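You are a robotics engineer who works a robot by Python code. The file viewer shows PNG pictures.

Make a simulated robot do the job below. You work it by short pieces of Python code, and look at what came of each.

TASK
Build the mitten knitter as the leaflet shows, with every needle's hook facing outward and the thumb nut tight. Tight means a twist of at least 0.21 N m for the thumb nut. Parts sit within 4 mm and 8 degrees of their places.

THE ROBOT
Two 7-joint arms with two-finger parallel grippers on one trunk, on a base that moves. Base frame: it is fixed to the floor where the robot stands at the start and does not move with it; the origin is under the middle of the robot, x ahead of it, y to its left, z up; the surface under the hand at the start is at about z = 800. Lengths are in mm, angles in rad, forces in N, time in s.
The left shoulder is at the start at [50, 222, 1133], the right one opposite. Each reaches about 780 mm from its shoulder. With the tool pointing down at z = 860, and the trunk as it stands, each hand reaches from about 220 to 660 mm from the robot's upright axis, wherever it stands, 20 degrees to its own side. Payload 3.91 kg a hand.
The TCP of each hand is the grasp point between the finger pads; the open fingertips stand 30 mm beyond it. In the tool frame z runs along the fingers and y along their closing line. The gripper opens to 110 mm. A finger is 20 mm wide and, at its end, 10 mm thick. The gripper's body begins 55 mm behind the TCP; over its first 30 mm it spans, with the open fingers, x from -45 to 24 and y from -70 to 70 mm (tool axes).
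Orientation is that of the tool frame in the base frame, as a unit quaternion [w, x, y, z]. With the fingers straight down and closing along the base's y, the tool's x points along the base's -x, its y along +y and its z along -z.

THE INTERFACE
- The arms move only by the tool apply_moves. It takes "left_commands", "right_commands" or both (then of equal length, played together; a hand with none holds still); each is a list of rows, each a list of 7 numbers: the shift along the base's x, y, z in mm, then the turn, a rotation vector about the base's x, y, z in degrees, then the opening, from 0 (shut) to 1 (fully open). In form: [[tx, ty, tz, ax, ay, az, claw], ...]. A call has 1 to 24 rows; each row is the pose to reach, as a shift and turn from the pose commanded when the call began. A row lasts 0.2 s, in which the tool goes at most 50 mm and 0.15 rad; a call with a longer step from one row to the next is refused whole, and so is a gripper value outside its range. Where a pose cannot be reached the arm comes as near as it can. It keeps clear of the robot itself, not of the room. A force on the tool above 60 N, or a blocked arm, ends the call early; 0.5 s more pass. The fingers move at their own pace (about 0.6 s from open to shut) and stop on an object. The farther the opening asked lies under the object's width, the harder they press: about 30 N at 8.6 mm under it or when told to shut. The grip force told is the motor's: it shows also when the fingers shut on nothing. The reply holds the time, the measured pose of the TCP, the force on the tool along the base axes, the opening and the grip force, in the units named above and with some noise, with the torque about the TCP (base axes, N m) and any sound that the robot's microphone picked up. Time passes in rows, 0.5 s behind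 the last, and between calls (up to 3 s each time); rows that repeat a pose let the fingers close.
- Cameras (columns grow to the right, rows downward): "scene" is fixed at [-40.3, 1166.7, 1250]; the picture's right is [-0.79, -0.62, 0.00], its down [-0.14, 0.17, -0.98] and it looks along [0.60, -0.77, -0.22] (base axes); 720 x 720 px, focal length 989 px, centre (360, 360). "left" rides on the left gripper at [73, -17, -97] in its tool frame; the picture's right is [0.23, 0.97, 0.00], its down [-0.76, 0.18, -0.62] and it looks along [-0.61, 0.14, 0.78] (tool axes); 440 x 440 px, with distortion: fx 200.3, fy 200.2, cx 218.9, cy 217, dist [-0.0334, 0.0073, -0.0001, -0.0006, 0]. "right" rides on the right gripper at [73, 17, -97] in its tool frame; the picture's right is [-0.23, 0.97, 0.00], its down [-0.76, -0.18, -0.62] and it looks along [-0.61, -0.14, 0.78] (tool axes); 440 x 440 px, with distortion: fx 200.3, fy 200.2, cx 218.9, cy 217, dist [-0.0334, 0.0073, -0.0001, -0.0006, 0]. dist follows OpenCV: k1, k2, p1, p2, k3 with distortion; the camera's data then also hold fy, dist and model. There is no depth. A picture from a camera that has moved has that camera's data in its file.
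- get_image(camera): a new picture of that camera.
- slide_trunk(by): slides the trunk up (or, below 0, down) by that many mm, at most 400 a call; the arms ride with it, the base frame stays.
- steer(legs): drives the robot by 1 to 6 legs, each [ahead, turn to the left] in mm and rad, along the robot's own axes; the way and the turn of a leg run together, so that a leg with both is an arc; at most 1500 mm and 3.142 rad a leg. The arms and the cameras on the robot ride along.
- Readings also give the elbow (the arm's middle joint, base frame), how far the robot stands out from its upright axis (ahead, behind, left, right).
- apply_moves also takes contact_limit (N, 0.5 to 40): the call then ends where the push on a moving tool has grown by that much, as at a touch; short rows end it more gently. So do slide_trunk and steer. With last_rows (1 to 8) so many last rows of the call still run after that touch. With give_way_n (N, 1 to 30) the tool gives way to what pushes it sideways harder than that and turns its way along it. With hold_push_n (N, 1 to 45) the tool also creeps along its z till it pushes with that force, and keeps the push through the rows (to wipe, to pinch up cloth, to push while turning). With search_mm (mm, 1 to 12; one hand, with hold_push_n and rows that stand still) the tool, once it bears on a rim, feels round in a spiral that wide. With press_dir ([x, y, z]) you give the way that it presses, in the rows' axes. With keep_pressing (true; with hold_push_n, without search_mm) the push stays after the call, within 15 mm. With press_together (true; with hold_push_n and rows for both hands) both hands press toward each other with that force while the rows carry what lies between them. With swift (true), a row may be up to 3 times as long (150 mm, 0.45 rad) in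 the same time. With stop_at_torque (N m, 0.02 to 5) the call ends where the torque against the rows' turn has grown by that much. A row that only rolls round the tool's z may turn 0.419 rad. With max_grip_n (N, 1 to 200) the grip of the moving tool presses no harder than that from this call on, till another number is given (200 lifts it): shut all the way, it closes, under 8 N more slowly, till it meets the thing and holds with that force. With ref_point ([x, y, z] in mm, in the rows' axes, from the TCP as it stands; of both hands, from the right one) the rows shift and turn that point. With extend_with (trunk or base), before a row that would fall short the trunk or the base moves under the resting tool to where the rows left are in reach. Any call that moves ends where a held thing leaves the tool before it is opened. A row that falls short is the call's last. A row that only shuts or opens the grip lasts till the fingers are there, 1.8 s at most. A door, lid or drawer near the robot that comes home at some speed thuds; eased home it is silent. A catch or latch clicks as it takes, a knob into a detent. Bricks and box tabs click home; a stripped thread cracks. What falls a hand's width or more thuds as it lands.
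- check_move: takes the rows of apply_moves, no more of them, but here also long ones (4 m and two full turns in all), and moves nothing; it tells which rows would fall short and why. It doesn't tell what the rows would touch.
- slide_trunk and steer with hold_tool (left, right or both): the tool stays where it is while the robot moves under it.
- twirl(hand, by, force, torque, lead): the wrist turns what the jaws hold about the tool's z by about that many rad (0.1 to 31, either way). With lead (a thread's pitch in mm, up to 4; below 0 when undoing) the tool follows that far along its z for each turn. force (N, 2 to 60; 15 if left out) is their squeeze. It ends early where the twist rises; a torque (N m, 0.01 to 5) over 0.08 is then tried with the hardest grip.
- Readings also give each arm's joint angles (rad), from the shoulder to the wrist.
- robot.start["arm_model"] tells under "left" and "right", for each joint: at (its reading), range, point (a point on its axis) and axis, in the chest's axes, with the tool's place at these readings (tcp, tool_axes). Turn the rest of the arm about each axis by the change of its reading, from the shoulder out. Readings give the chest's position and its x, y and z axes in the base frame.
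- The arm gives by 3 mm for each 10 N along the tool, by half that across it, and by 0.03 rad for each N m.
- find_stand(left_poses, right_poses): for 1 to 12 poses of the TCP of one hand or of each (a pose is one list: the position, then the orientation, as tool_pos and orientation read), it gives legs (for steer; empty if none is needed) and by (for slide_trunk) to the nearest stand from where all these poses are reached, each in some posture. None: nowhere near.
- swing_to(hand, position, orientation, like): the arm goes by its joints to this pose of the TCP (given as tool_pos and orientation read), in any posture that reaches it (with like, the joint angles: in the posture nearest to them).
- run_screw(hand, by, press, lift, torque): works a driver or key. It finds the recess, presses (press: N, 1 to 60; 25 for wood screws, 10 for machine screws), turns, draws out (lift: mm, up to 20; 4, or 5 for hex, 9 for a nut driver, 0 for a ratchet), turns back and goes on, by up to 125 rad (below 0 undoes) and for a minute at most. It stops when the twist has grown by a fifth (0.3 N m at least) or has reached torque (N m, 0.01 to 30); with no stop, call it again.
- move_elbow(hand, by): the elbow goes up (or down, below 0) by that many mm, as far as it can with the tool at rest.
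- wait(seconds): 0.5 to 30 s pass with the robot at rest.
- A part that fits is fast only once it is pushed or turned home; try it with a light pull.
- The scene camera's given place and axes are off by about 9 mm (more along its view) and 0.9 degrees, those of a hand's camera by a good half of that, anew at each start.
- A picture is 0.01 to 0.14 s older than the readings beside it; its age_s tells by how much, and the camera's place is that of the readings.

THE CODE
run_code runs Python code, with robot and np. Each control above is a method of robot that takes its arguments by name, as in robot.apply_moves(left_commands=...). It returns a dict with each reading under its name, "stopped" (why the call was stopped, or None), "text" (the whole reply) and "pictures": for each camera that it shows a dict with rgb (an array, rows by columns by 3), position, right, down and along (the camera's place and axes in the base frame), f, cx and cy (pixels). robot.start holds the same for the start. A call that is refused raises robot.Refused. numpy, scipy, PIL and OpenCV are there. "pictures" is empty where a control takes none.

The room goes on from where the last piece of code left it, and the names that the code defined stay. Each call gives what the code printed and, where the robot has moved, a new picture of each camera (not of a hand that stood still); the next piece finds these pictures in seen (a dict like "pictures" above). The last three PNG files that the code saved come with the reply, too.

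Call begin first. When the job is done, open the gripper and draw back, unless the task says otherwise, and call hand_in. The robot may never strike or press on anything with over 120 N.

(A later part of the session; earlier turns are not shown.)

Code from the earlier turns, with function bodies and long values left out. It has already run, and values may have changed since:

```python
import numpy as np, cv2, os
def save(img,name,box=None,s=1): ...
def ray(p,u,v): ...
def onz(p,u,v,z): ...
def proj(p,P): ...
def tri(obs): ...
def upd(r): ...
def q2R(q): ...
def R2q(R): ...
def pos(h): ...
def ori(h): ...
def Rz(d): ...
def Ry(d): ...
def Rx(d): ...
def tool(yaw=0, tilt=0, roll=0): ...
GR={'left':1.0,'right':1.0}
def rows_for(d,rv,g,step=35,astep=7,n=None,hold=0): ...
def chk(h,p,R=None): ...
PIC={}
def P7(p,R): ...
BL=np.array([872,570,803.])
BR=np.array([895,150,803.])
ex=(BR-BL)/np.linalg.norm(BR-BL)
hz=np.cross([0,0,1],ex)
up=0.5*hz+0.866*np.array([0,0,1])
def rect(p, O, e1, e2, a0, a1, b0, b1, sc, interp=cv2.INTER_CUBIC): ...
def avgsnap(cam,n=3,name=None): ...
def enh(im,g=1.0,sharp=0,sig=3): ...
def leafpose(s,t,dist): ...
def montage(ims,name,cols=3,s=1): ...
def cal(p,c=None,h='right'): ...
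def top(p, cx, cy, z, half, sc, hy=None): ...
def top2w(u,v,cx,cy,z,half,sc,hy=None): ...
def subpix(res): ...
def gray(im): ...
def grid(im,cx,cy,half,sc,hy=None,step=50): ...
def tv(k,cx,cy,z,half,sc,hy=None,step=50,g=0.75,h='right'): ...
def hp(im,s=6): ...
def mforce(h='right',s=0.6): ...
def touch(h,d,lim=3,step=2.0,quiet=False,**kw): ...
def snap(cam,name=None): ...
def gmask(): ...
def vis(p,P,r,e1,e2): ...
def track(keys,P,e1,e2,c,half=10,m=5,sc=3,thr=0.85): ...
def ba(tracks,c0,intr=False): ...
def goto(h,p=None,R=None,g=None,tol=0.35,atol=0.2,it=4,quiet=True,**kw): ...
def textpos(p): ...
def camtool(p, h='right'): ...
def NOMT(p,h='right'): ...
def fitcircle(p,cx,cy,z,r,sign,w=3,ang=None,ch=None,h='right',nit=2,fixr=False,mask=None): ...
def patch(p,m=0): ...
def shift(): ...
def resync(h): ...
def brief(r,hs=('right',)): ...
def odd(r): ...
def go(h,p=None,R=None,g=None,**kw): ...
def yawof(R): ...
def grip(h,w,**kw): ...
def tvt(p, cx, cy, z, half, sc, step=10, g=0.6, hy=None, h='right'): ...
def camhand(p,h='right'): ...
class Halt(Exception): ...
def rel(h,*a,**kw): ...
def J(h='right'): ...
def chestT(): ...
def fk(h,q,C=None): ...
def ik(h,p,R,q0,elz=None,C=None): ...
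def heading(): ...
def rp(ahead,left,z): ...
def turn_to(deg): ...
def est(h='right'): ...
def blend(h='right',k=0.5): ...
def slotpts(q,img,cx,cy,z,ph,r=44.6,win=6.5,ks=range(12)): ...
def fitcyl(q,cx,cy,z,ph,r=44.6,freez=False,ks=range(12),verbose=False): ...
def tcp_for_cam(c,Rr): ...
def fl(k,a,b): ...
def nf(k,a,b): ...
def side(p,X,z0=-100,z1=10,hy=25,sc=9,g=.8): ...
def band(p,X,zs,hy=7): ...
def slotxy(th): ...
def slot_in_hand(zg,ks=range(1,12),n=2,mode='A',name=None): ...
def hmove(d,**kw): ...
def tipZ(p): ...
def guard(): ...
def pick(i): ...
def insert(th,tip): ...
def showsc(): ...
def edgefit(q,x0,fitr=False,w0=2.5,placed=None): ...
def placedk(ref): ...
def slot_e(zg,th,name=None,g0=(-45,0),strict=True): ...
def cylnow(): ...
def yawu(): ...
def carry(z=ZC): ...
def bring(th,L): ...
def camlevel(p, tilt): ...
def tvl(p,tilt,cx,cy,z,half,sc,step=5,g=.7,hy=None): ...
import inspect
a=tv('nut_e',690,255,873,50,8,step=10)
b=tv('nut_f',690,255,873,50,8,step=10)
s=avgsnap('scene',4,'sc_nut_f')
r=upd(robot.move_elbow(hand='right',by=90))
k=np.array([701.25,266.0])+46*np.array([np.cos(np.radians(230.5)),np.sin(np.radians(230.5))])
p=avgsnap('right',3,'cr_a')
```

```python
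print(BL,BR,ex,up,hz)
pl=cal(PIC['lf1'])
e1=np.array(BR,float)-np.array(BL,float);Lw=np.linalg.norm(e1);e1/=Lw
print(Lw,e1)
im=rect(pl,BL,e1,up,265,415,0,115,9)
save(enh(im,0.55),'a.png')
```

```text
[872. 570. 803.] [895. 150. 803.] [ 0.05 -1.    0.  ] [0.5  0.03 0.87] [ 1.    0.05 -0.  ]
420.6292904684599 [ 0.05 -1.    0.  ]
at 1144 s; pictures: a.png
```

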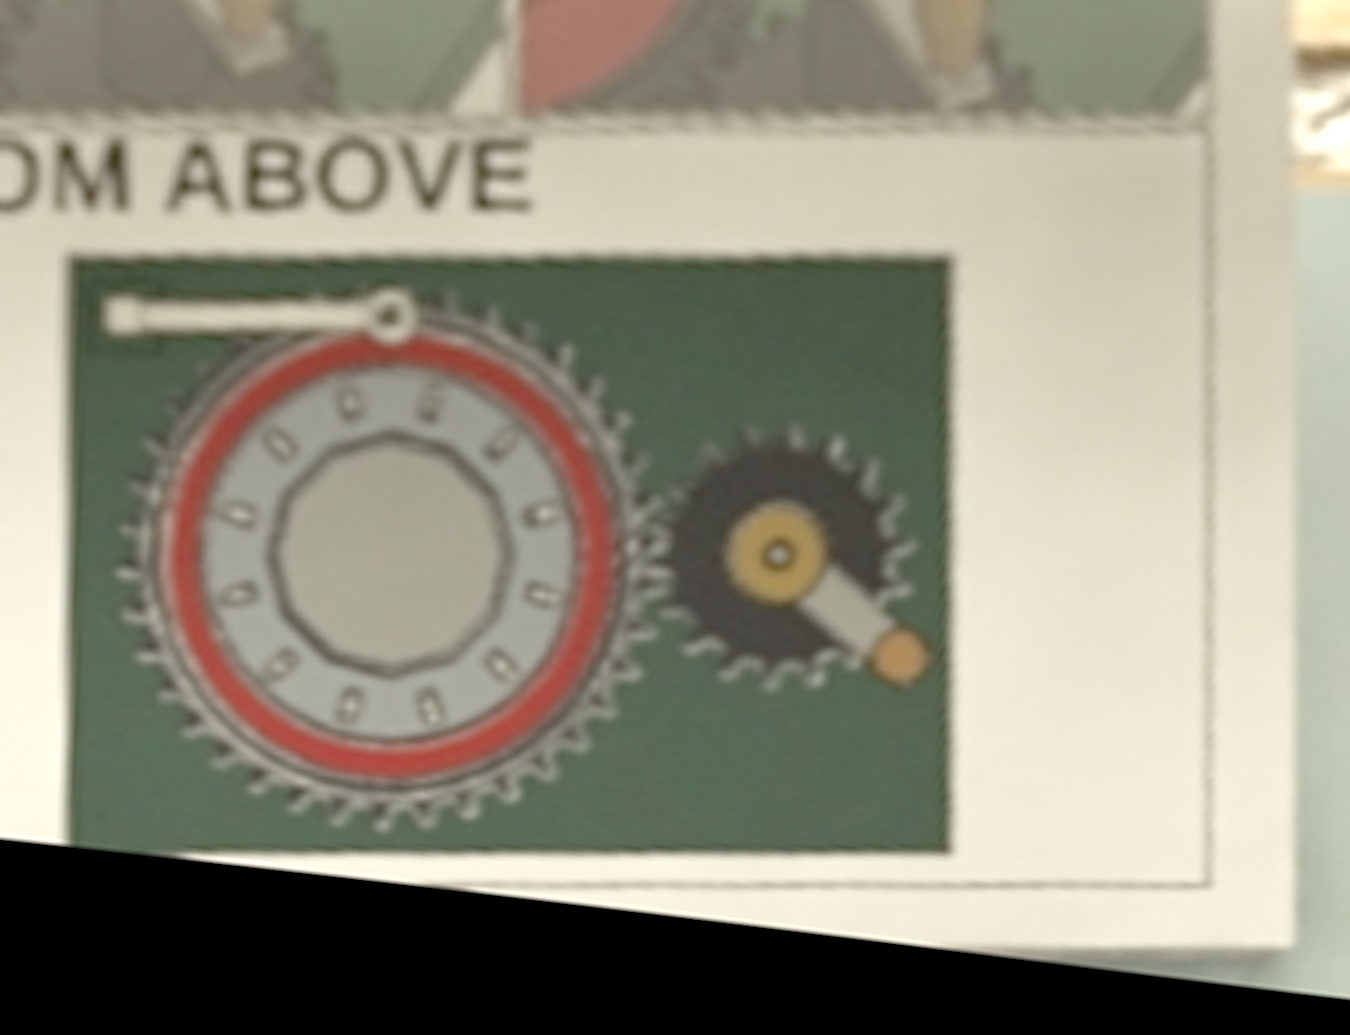

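```python
blend()
go('right',[671.7,230.8,924],tool(50),step=8,hold=2)
p=avgsnap('right',3,'cr_b');z=pos('right')[2]
a=tvt(p,15,0,873-z,40,9);b=tvt(p,15,0,891.5-z,40,9)
montage([a,b],'a.png',cols=2);print(est())
```

```text
t=1146 | R p=[672.4, 231.3, 924.0] ypr=(50.2,0.2,-0.4) F=[0.59, -0.18, -0.63] T=[-0.01, 0.02, -0.03] w=39.7 gf=0.0
[673.19 231.9  924.06]
at 1146 s; pictures: scene, right, a.png
```

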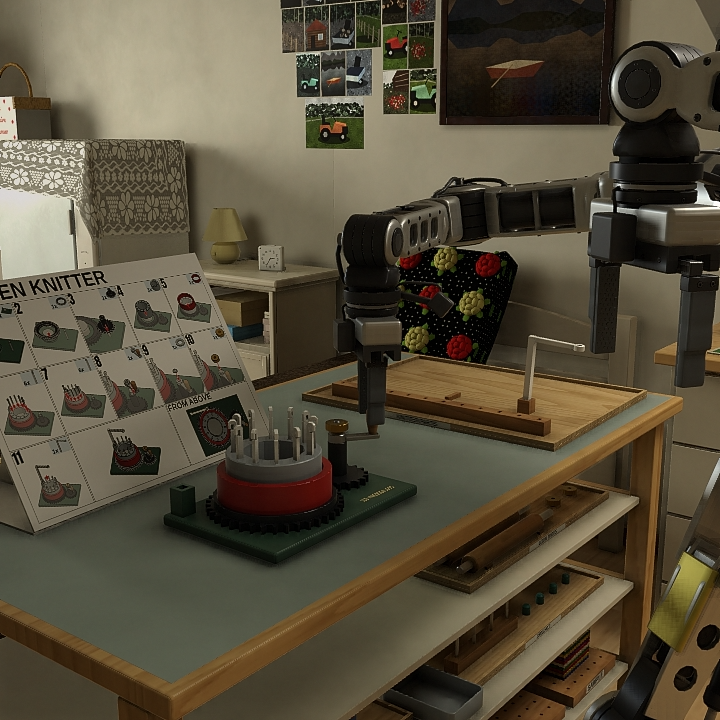

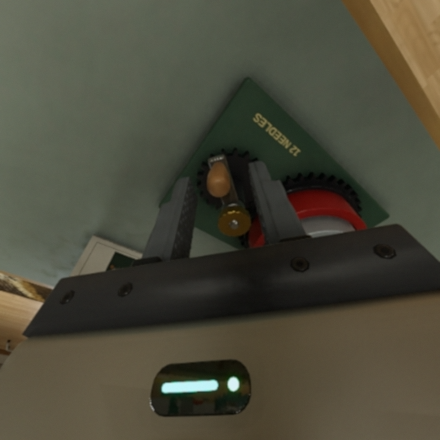

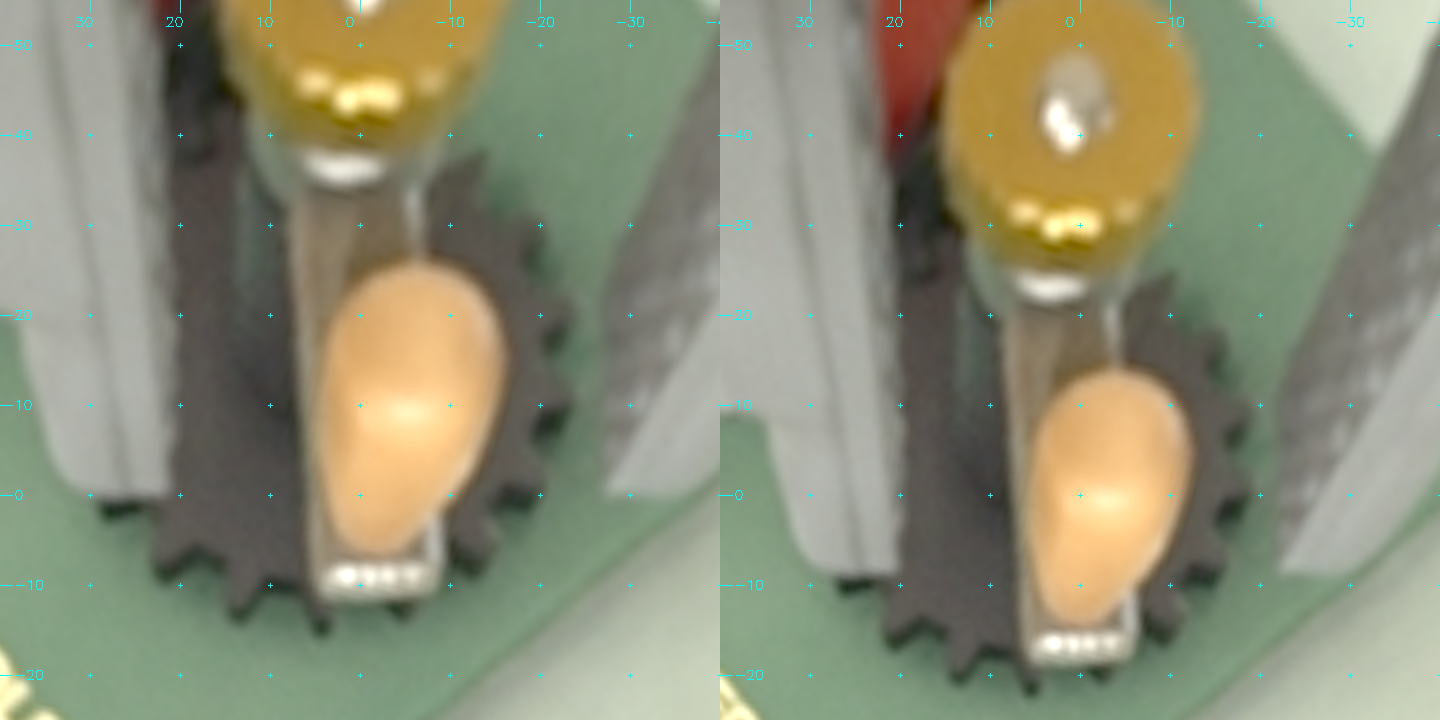

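```python
hmove([-1,1.3,0],hold=2)
for w in (26,22.5,19.4,16.3):
    r=grip('right',w)
    if np.linalg.norm(r['right_mean force'])>8: break
p=avgsnap('right',3,'cr_c');z=pos('right')[2]
a=tvt(p,15,0,873-z,40,9);b=tvt(p,15,0,891.5-z,40,9)
montage([a,b],'a.png',cols=2);print(est())
```

```text
t=1146 | R p=[670.5, 232.0, 923.9] ypr=(50.2,0.3,-0.2) F=[0.05, 0.25, 0.1] T=[-0.01, -0.01, 0.02] w=39.7 gf=0.0
t=1147 | R p=[670.5, 232.0, 923.9] ypr=(50.2,0.3,-0.2) F=[0.16, 0.01, -0.01] T=[0.02, 0.0, -0.04] w=25.9 gf=0.0
t=1148 | R p=[670.5, 231.9, 923.9] ypr=(50.2,0.3,-0.2) F=[-0.1, 0.0, 0.09] T=[0.02, -0.01, 0.02] w=22.9 gf=0.2
t=1149 | R p=[671.6, 231.8, 923.5] ypr=(50.2,0.2,-0.4) F=[0.96, -1.03, 0.21] T=[-0.04, -0.04, -0.01] w=19.5 gf=1.3
t=1150 | R p=[672.1, 231.6, 923.5] ypr=(50.1,-0.0,-0.6) F=[2.81, -3.25, 0.63] T=[-0.12, -0.1, -0.02] w=17.1 gf=2.8
[672.56 231.32 923.87]
at 1150 s; pictures: scene, right, a.png
```

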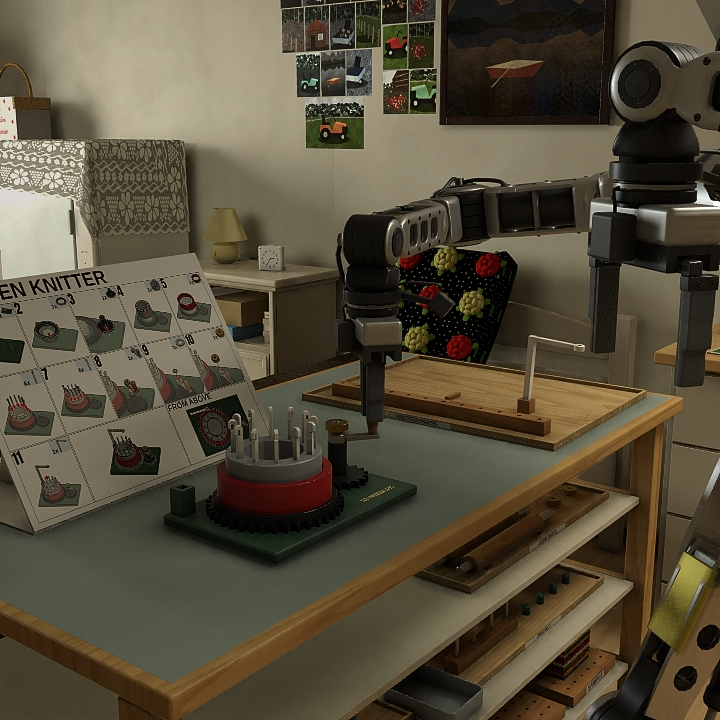

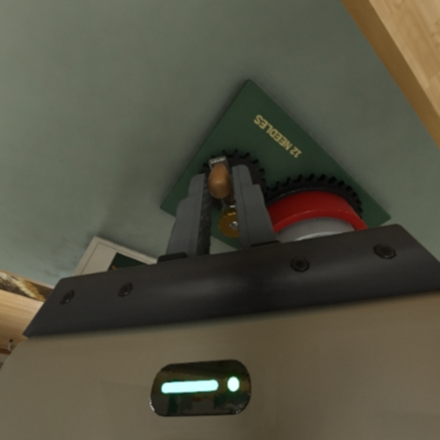

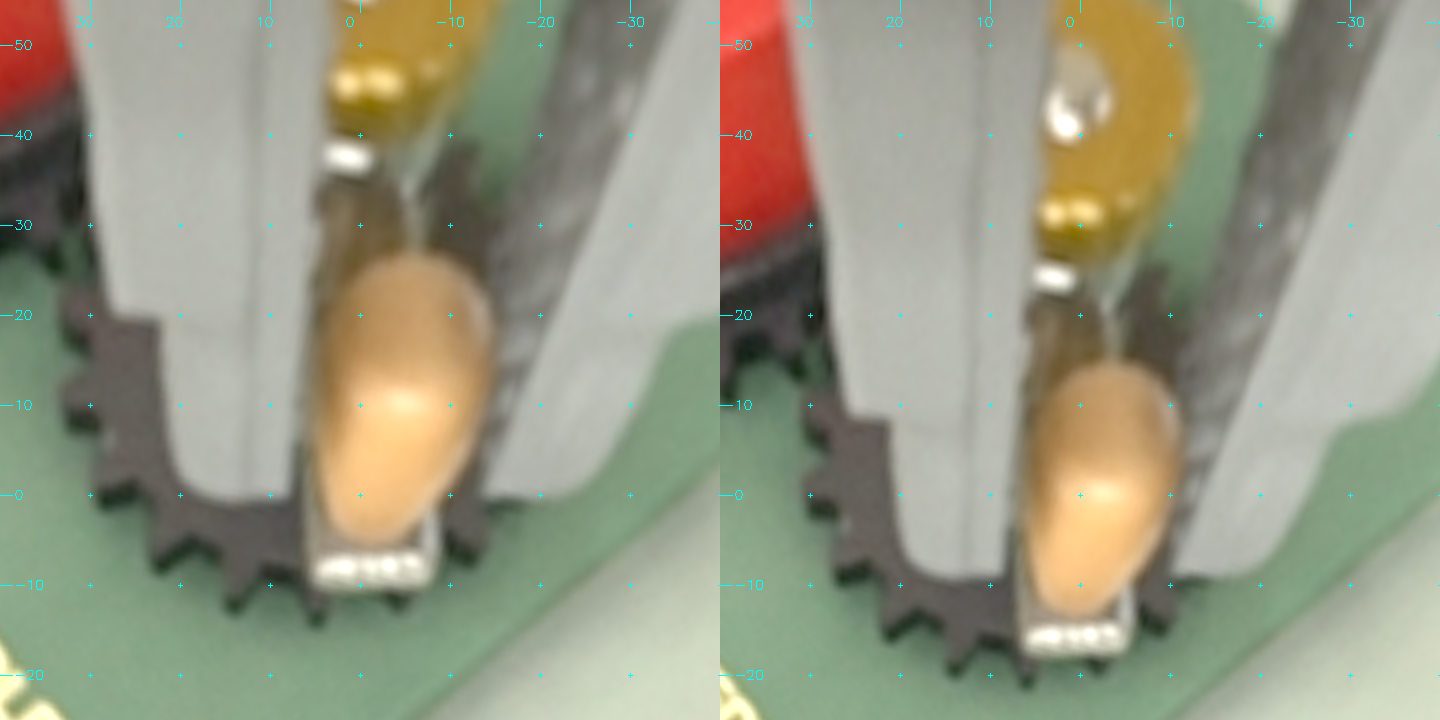

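```python
grip('right',40)
go('right',[671.7,230.8,955],step=10,quiet=True)
go('right',[701.0,266.0,955],tool(130),hold=1);J()
blend()
go('right',[701.0,266.0,912.5],step=8,hold=2)
p=avgsnap('right',3,'nut_g');z=pos('right')[2]
a=tvt(p,-10,0,891.3-z,40,10)
save(a,'a.png');print(est())
save(tv(p,690,255,873,50,9,step=10),'b.png')
```

```text
t=1152 | R p=[671.7, 231.0, 924.1] ypr=(50.1,-0.3,-0.9) F=[0.29, -0.07, -0.15] T=[-0.01, -0.02, -0.03] w=39.6 gf=0.1
t=1156 | R p=[702.4, 268.0, 954.6] ypr=(129.8,-0.0,0.0) F=[-0.3, 0.1, 0.6] T=[-0.01, 0.0, -0.02] w=39.6 gf=0.0
q [1.424, 0.831, -1.403, 1.567, 1.473, -1.63, -0.564] elbow [716.3, -20.8, 1130.3] chest [216.4, 0.3, 1158.1]
t=1157 | R p=[702.5, 266.6, 913.1] ypr=(129.7,-0.0,0.0) F=[-0.36, -0.17, 0.28] T=[0.0, 0.0, 0.03] w=39.6 gf=0.1
[702.66 266.01 913.32]
at 1157 s; pictures: scene, right, a.png, b.png
```

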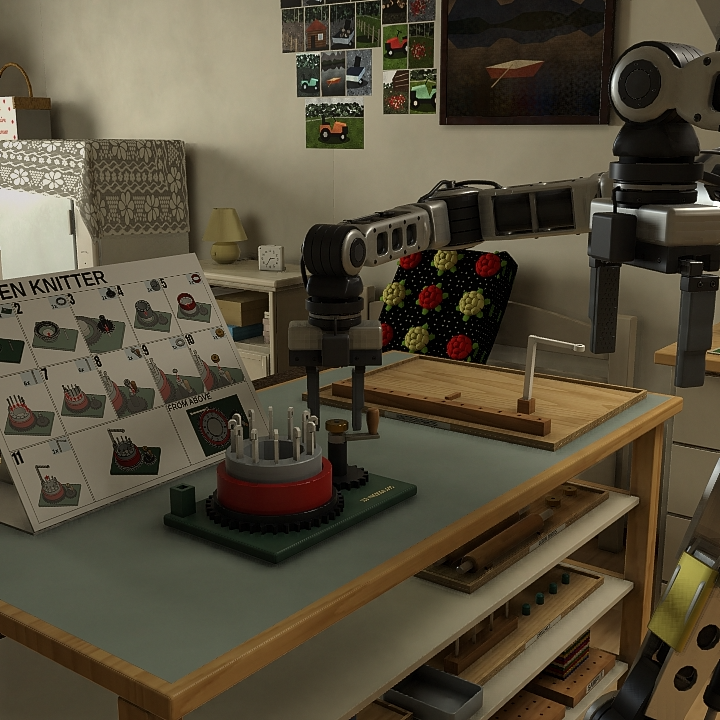

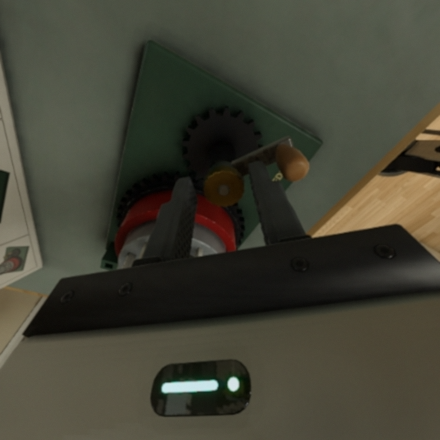

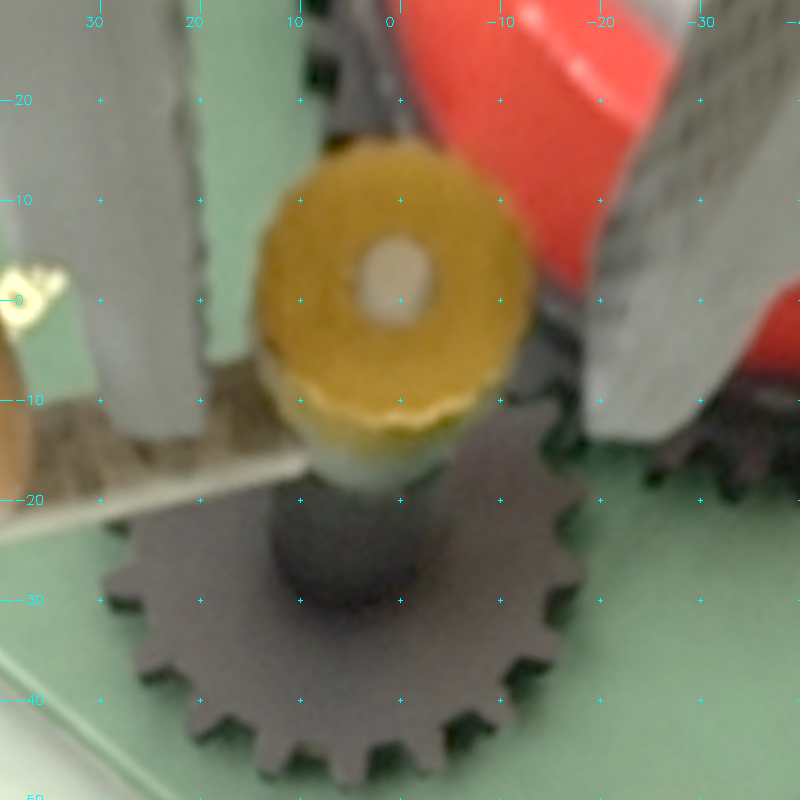

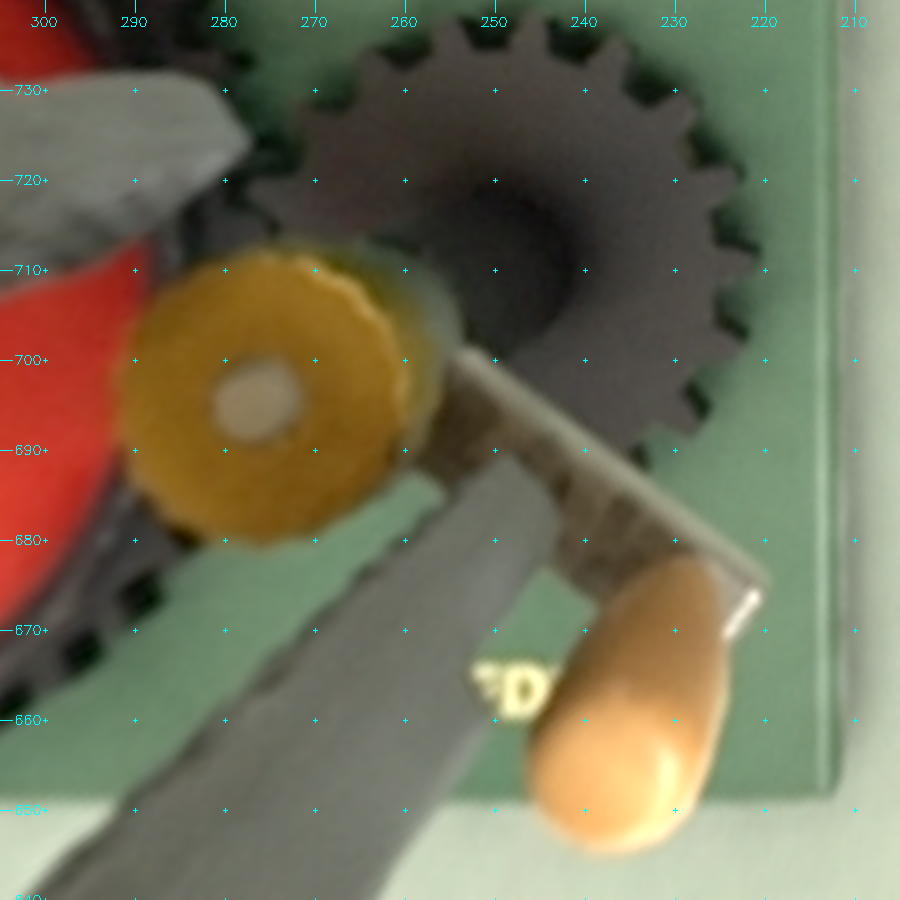

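```python
hmove([1.4,0.7,-0.5],hold=2)
grip('right',0)
def mtorque(n=4):
    T=[];F=[]
    for i in range(n):
        r=upd(robot.wait(seconds=0.5));T.append(r['right_torque']);F.append(r['right_mean force'])
    return np.mean(T,0).round(3),np.mean(F,0).round(2)
print(mtorque())
for i in range(4):
    r=rel('right',rv=[0,0,-8],astep=2,hold=1,stop_at_torque=0.15)
    print(mtorque(3))
    if r['stopped']:break
p=avgsnap('right',3,'nut_h');z=pos('right')[2]
save(tvt(p,-10,0,891.3-z,40,10),'a.png')
```

```text
t=1158 | R p=[701.0, 265.8, 913.0] ypr=(129.7,-0.0,0.0) F=[0.11, -0.2, -0.23] T=[-0.01, -0.02, 0.0] w=39.6 gf=0.0
t=1159 | R p=[700.9, 265.7, 913.1] ypr=(129.7,-0.0,0.0) F=[0.0, -0.17, 0.35] T=[-0.03, -0.01, -0.04] w=27.0 gf=30.1
(array([-0.02,  0.02,  0.02]), array([-0.2 , -0.2 ,  0.16]))
t=1162 | R p=[700.5, 266.2, 913.1] ypr=(122.3,-0.0,0.0) F=[-1.3, 1.9, 0.3] T=[0.07, -0.01, 0.03] w=26.3 gf=30.0
(array([0.05, 0.03, 0.02]), array([-1.54,  1.71,  0.03]))
t=1165 | R p=[701.5, 264.1, 912.5] ypr=(113.9,0.1,0.1) F=[-0.9, -0.3, -1.1] T=[0.02, -0.03, 0.02] w=25.4 gf=30.1
(array([-0.01, -0.  ,  0.  ]), array([-0.46, -0.47, -1.39]))
t=1168 | R p=[701.2, 264.6, 912.5] ypr=(111.9,-0.1,0.1) F=[-0.6, -0.8, 0.8] T=[-0.03, 0.02, -0.11] w=25.0 gf=29.4 || stopped in row 3 (right hand): the torque grew by the amount asked; the commanded pose is now the measured one
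(array([-0.02,  0.04, -0.03]), array([0.2 , 0.04, 0.26]))
at 1169 s; pictures: scene, right, a.png
```

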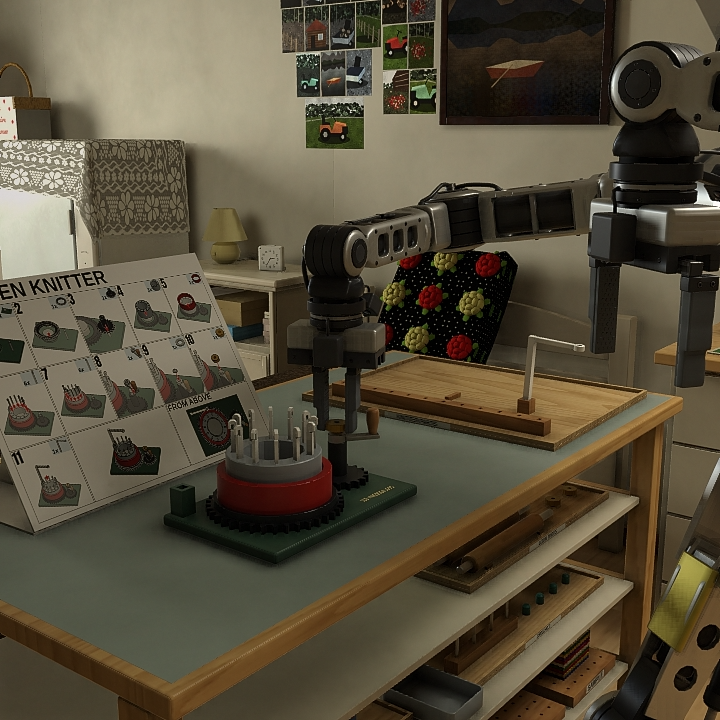

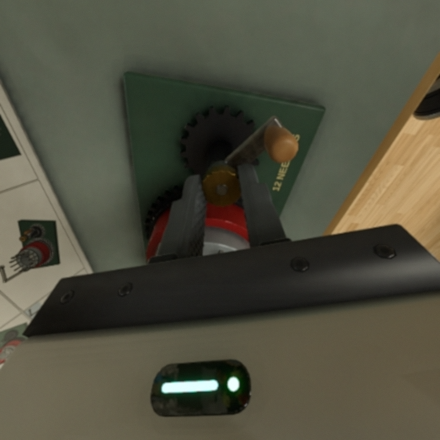

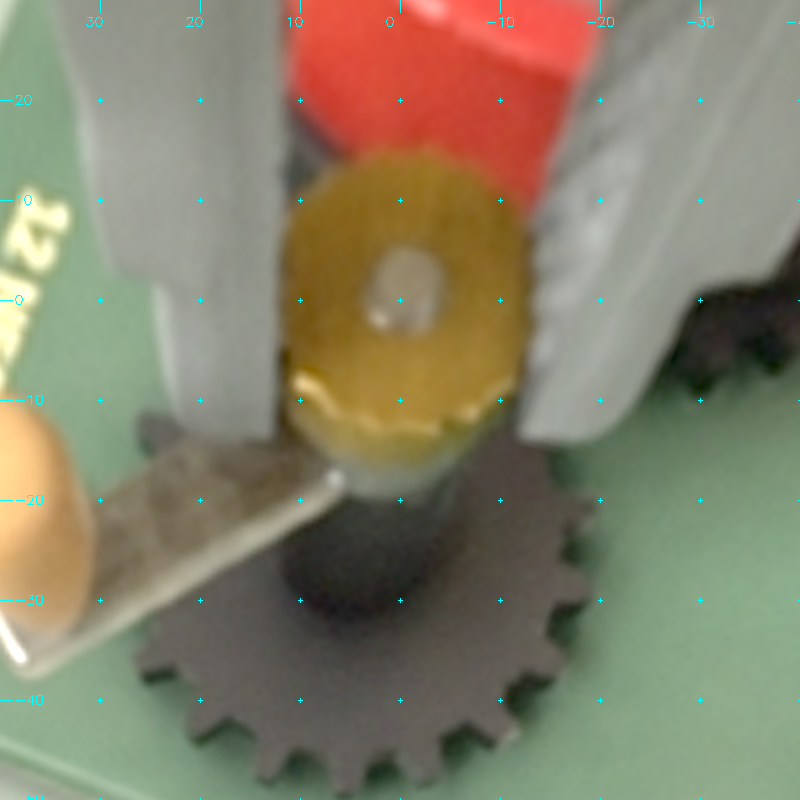

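```python
for i in range(8):
    r=rel('right',rv=[0,0,-2],astep=1,hold=1)
    T,F=mtorque(2);print('   ',T,F)
    if T[2]>0.17:break
p=avgsnap('right',3,'nut_i');z=pos('right')[2]
save(tvt(p,-10,0,891.3-z,40,10),'a.png')
```

```text
t=1170 | R p=[701.2, 264.6, 912.5] ypr=(110.7,0.1,0.1) F=[2.8, 0.9, -0.3] T=[-0.01, -0.01, 0.21] w=25.0 gf=29.9
    [0.03 0.   0.1 ] [ 3.14 -0.1   0.08]
t=1172 | R p=[701.1, 264.6, 912.5] ypr=(108.6,0.1,-0.1) F=[2.9, 1.9, 0.3] T=[-0.01, 0.05, 0.28] w=25.0 gf=30.2
    [-0.01 -0.01  0.07] [2.23 2.13 0.22]
t=1173 | R p=[701.1, 264.6, 912.5] ypr=(106.8,0.2,-0.1) F=[0.6, -0.9, -0.1] T=[-0.02, -0.01, 0.22] w=25.0 gf=30.3
    [0.01 0.01 0.11] [0.5  0.1  0.06]
t=1175 | R p=[701.1, 264.6, 912.5] ypr=(104.5,0.2,-0.0) F=[-0.2, -0.4, 0.6] T=[-0.03, -0.02, 0.24] w=25.0 gf=29.8
    [ 0.02 -0.01  0.12] [ 0.24 -0.02 -0.03]
t=1177 | R p=[701.1, 264.6, 912.5] ypr=(102.8,0.1,-0.2) F=[1.6, 1.1, -0.6] T=[0.03, 0.03, 0.22] w=25.0 gf=29.9
    [ 0.01 -0.01  0.1 ] [2.05 2.24 0.22]
t=1178 | R p=[701.0, 264.6, 912.5] ypr=(100.9,0.1,-0.2) F=[1.5, 1.7, 1.9] T=[-0.03, -0.02, 0.22] w=25.0 gf=30.4
    [0.01 0.03 0.12] [2.34 1.72 2.09]
t=1180 | R p=[701.0, 264.6, 912.5] ypr=(98.5,0.1,-0.2) F=[0.7, 1.1, 0.1] T=[0.04, -0.01, 0.16] w=25.0 gf=30.3
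    [0.03 0.01 0.09] [-0.24  0.08 -0.34]
t=1182 | R p=[701.0, 264.6, 912.5] ypr=(96.9,0.1,-0.2) F=[1.6, 2.0, -4.6] T=[-0.01, -0.01, 0.33] w=25.0 gf=29.7
    [ 0.01 -0.01  0.13] [ 2.    2.49 -3.22]
at 1183 s; pictures: scene, right, a.png
```

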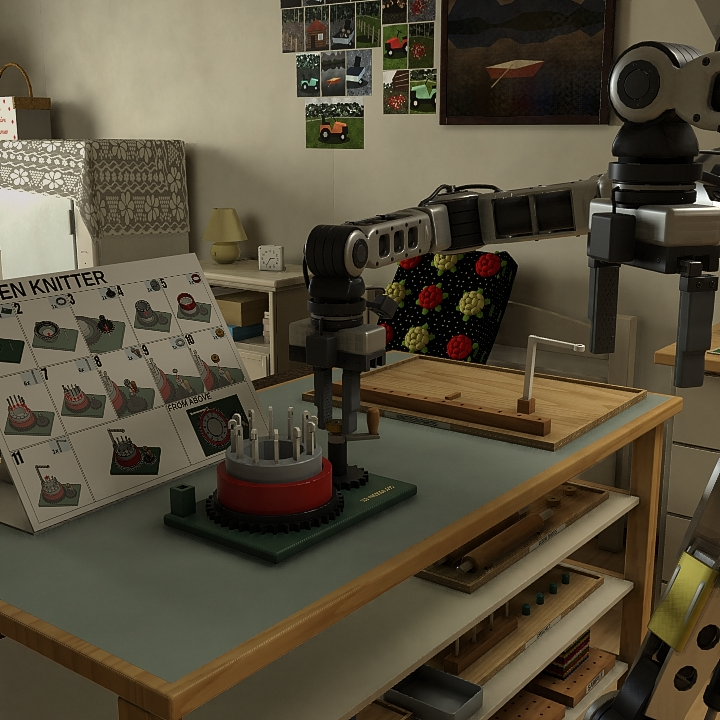

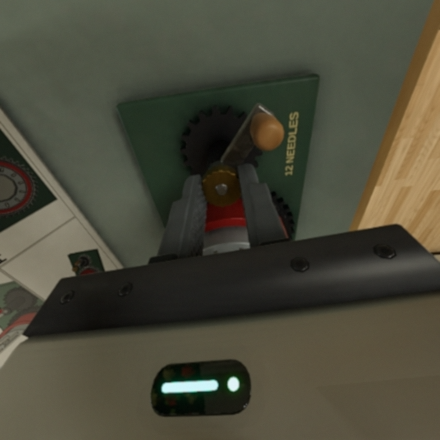

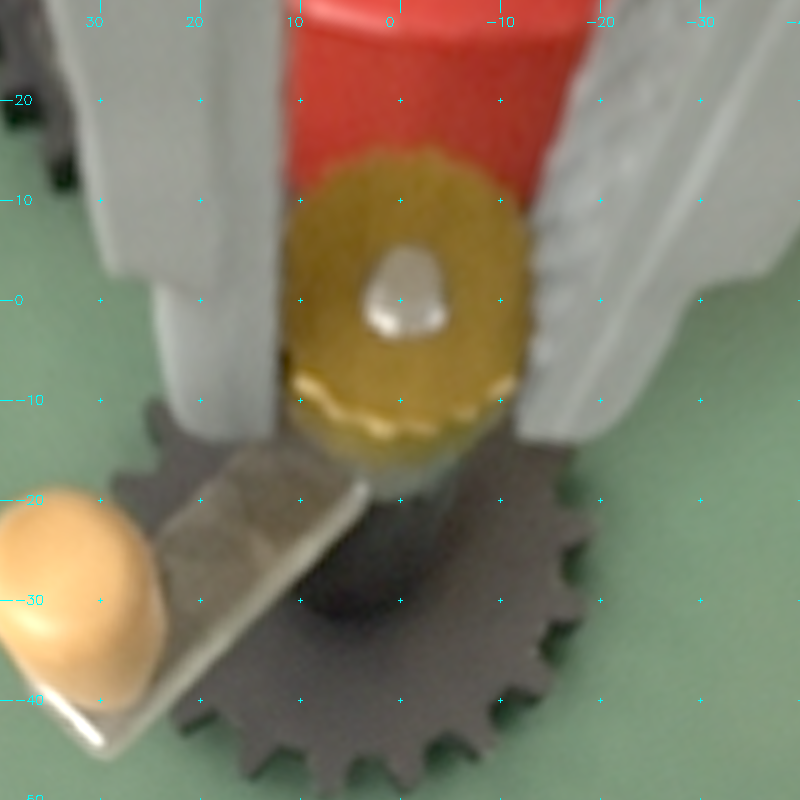

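```python
for i in range(8):
    r=rel('right',rv=[0,0,-4],astep=0.6,hold=0)
    T,F=mtorque(2);print('   ',T,F)
    if T[2]>0.26 or r['right_torque'][2]>0.45:break
p=avgsnap('right',3,'nut_j');z=pos('right')[2]
save(tvt(p,-10,0,891.3-z,40,10),'a.png')
```

```text
t=1185 | R p=[701.0, 264.6, 912.5] ypr=(92.9,0.2,-0.1) F=[-1.4, 1.8, -0.8] T=[-0.04, 0.0, 0.28] w=25.0 gf=30.3
    [-0.01 -0.01  0.1 ] [-1.98  1.96 -1.15]
t=1188 | R p=[701.0, 264.6, 912.5] ypr=(88.9,0.2,-0.2) F=[-0.4, 0.5, -3.7] T=[0.0, 0.06, 0.29] w=25.0 gf=29.6
    [ 0.02 -0.04  0.11] [-1.1  -0.11 -3.68]
t=1190 | R p=[701.0, 264.6, 912.5] ypr=(84.9,0.1,-0.1) F=[-0.4, 0.1, -1.4] T=[-0.01, 0.01, 0.31] w=25.0 gf=30.5
    [-0.01  0.01  0.12] [-0.46 -0.24 -0.92]
t=1193 | R p=[699.8, 265.5, 912.7] ypr=(80.8,-0.0,0.2) F=[-2.6, -1.4, -0.6] T=[0.02, 0.0, 0.31] w=25.0 gf=29.7
    [ 0.01 -0.01  0.12] [-2.08 -2.   -0.32]
t=1196 | R p=[699.8, 265.5, 912.7] ypr=(76.9,-0.1,0.1) F=[-1.6, -0.2, -3.7] T=[0.01, 0.03, 0.28] w=25.0 gf=29.8
    [ 0.03 -0.03  0.12] [-1.16  0.24 -3.5 ]
t=1198 | R p=[699.7, 265.4, 912.7] ypr=(72.8,0.3,0.0) F=[-1.3, -0.4, -1.0] T=[0.05, -0.01, 0.37] w=25.0 gf=29.9
    [0.01 0.01 0.12] [-0.83 -0.2  -0.75]
t=1201 | R p=[699.7, 265.4, 912.7] ypr=(68.8,0.2,0.1) F=[-1.5, 0.5, -1.8] T=[0.0, 0.03, 0.35] w=25.0 gf=30.2
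    [-0.01  0.01  0.14] [-0.78 -0.13 -0.58]
t=1204 | R p=[699.7, 265.4, 912.7] ypr=(64.9,-0.0,0.2) F=[-2.1, 1.1, -3.1] T=[-0.04, -0.06, 0.35] w=25.0 gf=30.5
    [-0.01 -0.04  0.14] [-2.16  2.26 -3.48]
at 1205 s; pictures: scene, right, a.png
```

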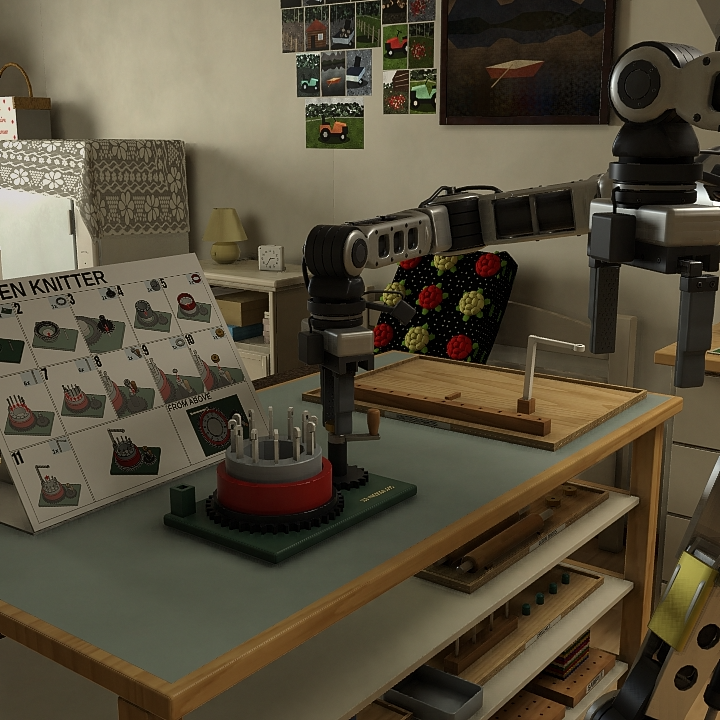

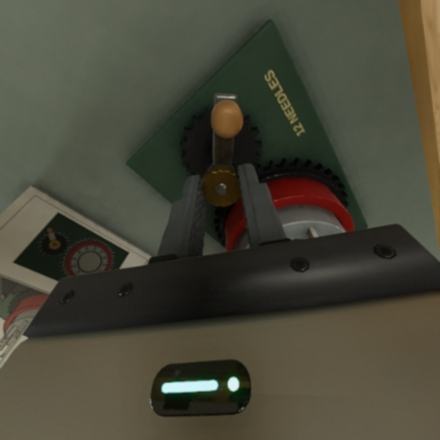

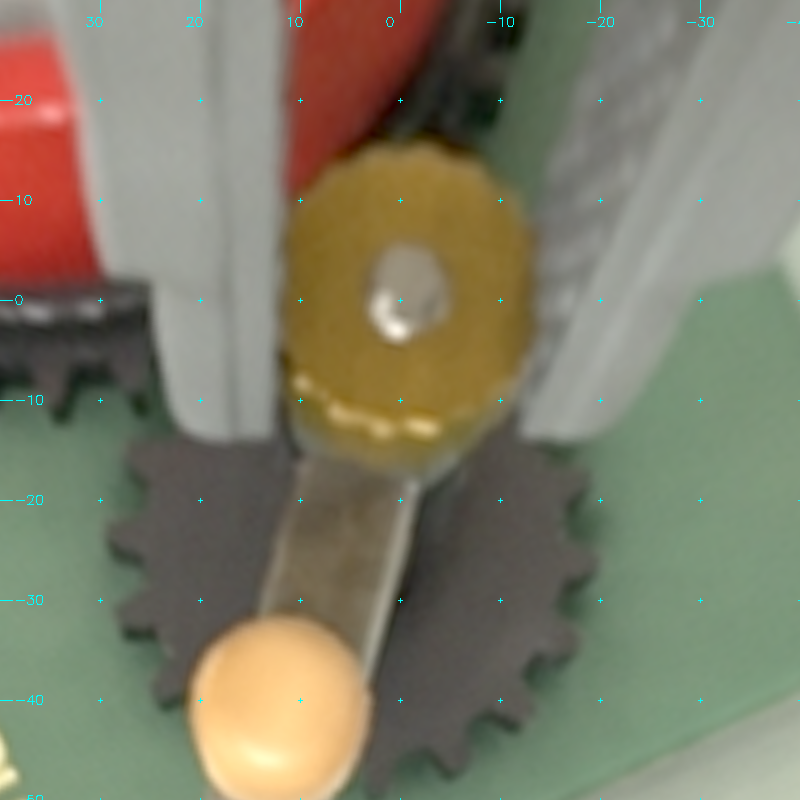

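```python
grip('right',40)
resync('right')
rel('right',[0,0,50],step=12,hold=1)
go('right',[690,250,965],tool(90),hold=2)
p=avgsnap('right',3,'nut_k')
save(tv(p,690,255,873,50,9,step=10),'b.png')
save(tv(p,700,300,816,120,4,step=20),'a.png')
s=avgsnap('scene',4,'sc_nut_k');save(enh(s['rgb'],0.6),'c.png',(310,400,390,480),11)
```

```text
t=1207 | R p=[699.7, 265.0, 911.2] ypr=(64.3,0.2,0.0) F=[-0.03, 0.13, -0.07] T=[0.0, -0.03, 0.02] w=40.0 gf=0.0
t=1208 | R p=[698.6, 264.0, 964.0] ypr=(64.3,0.2,0.0) F=[-0.3, 0.4, 0.6] T=[0.0, -0.01, 0.03] w=40.0 gf=0.0
t=1210 | R p=[689.9, 249.9, 964.4] ypr=(89.7,0.0,-0.2) F=[0.26, -0.13, -0.02] T=[-0.03, 0.01, -0.02] w=40.0 gf=0.0
at 1210 s; pictures: scene, right, b.png, a.png, c.png
```

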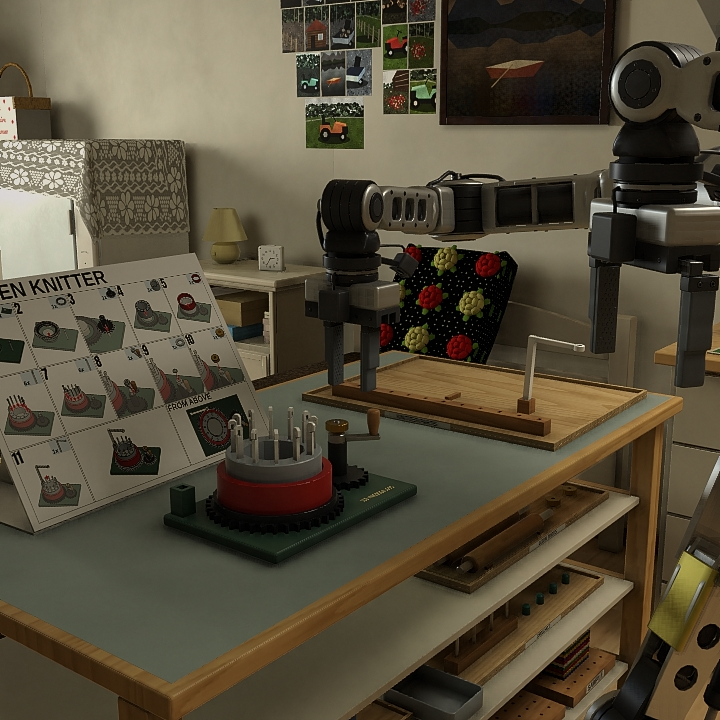

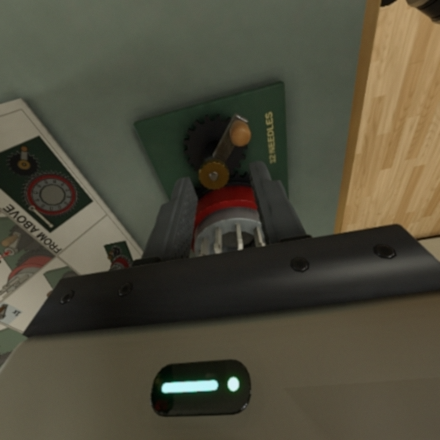

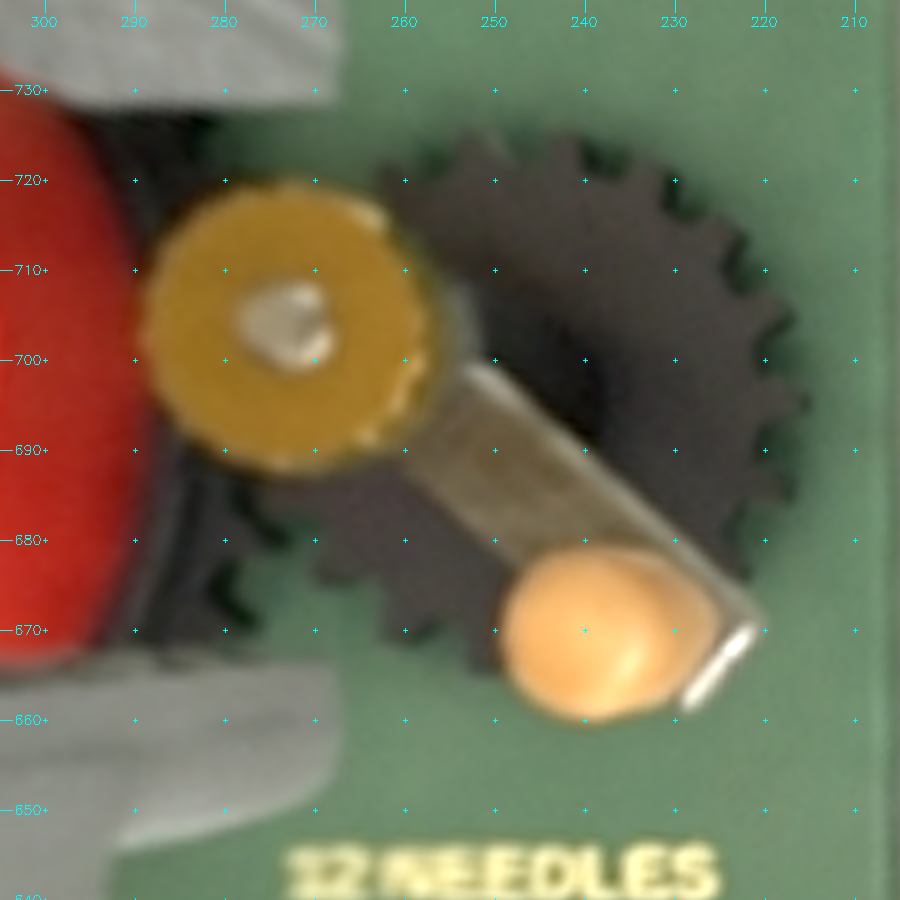

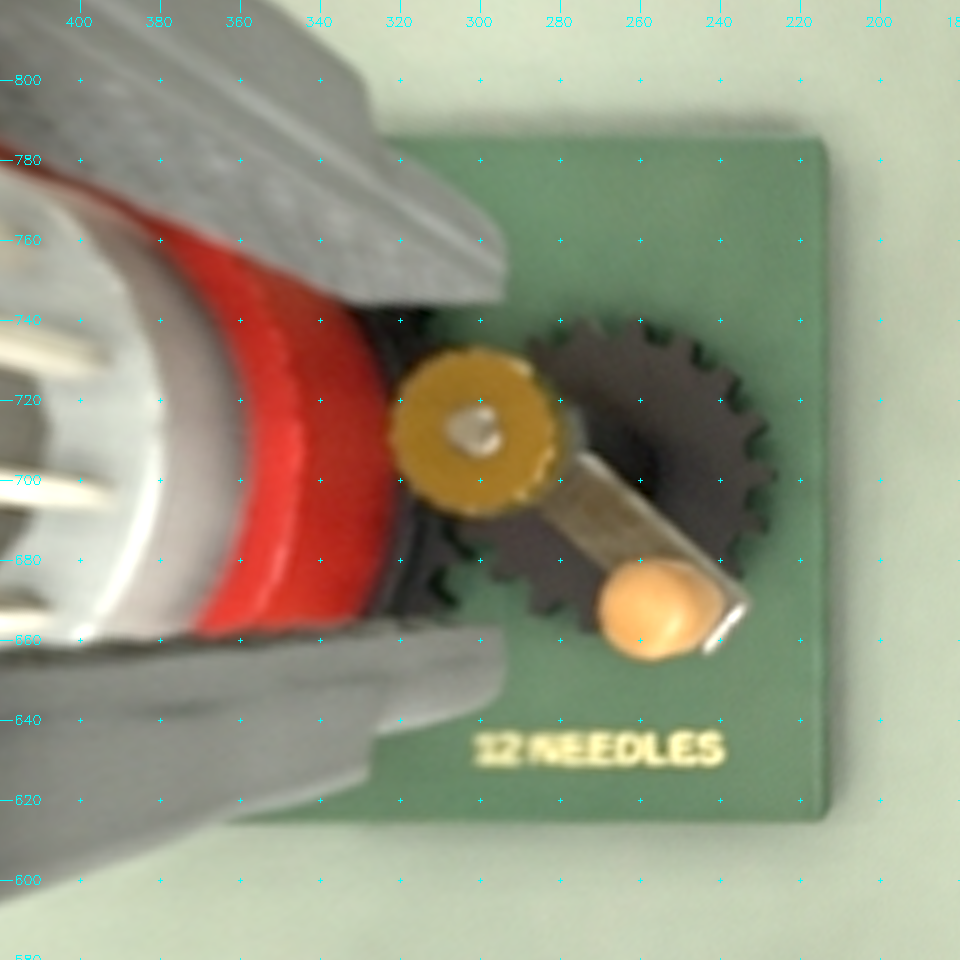

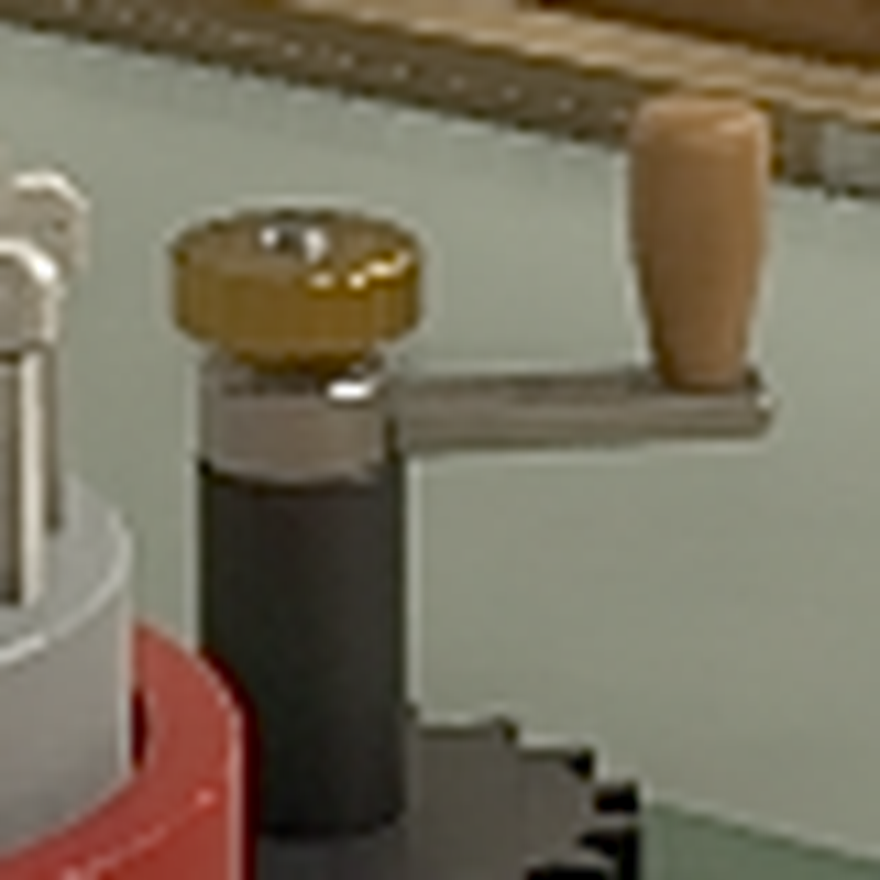

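```python
go('right',[701.0,265.6,960],tool(109.9),hold=1,quiet=True);J()
blend()
go('right',[701.0,265.6,912.5],step=8,hold=2)
p=avgsnap('right',3,'nut_l');z=pos('right')[2]
save(tvt(p,-10,0,891.3-z,40,10),'a.png');print(est())
save(tv(p,690,255,873,50,9,step=10),'b.png')
```

```text
q [1.436, 0.834, -1.401, 1.574, 1.478, -1.644, -0.213] elbow [719.5, -23.3, 1130.8] chest [217.4, 0.4, 1158.4]
t=1212 | R p=[700.8, 266.3, 913.2] ypr=(109.8,-0.3,-0.2) F=[0.27, 0.2, -0.35] T=[0.02, 0.0, -0.01] w=40.0 gf=0.2
[701.4  266.47 913.51]
at 1212 s; pictures: scene, right, a.png, b.png
```

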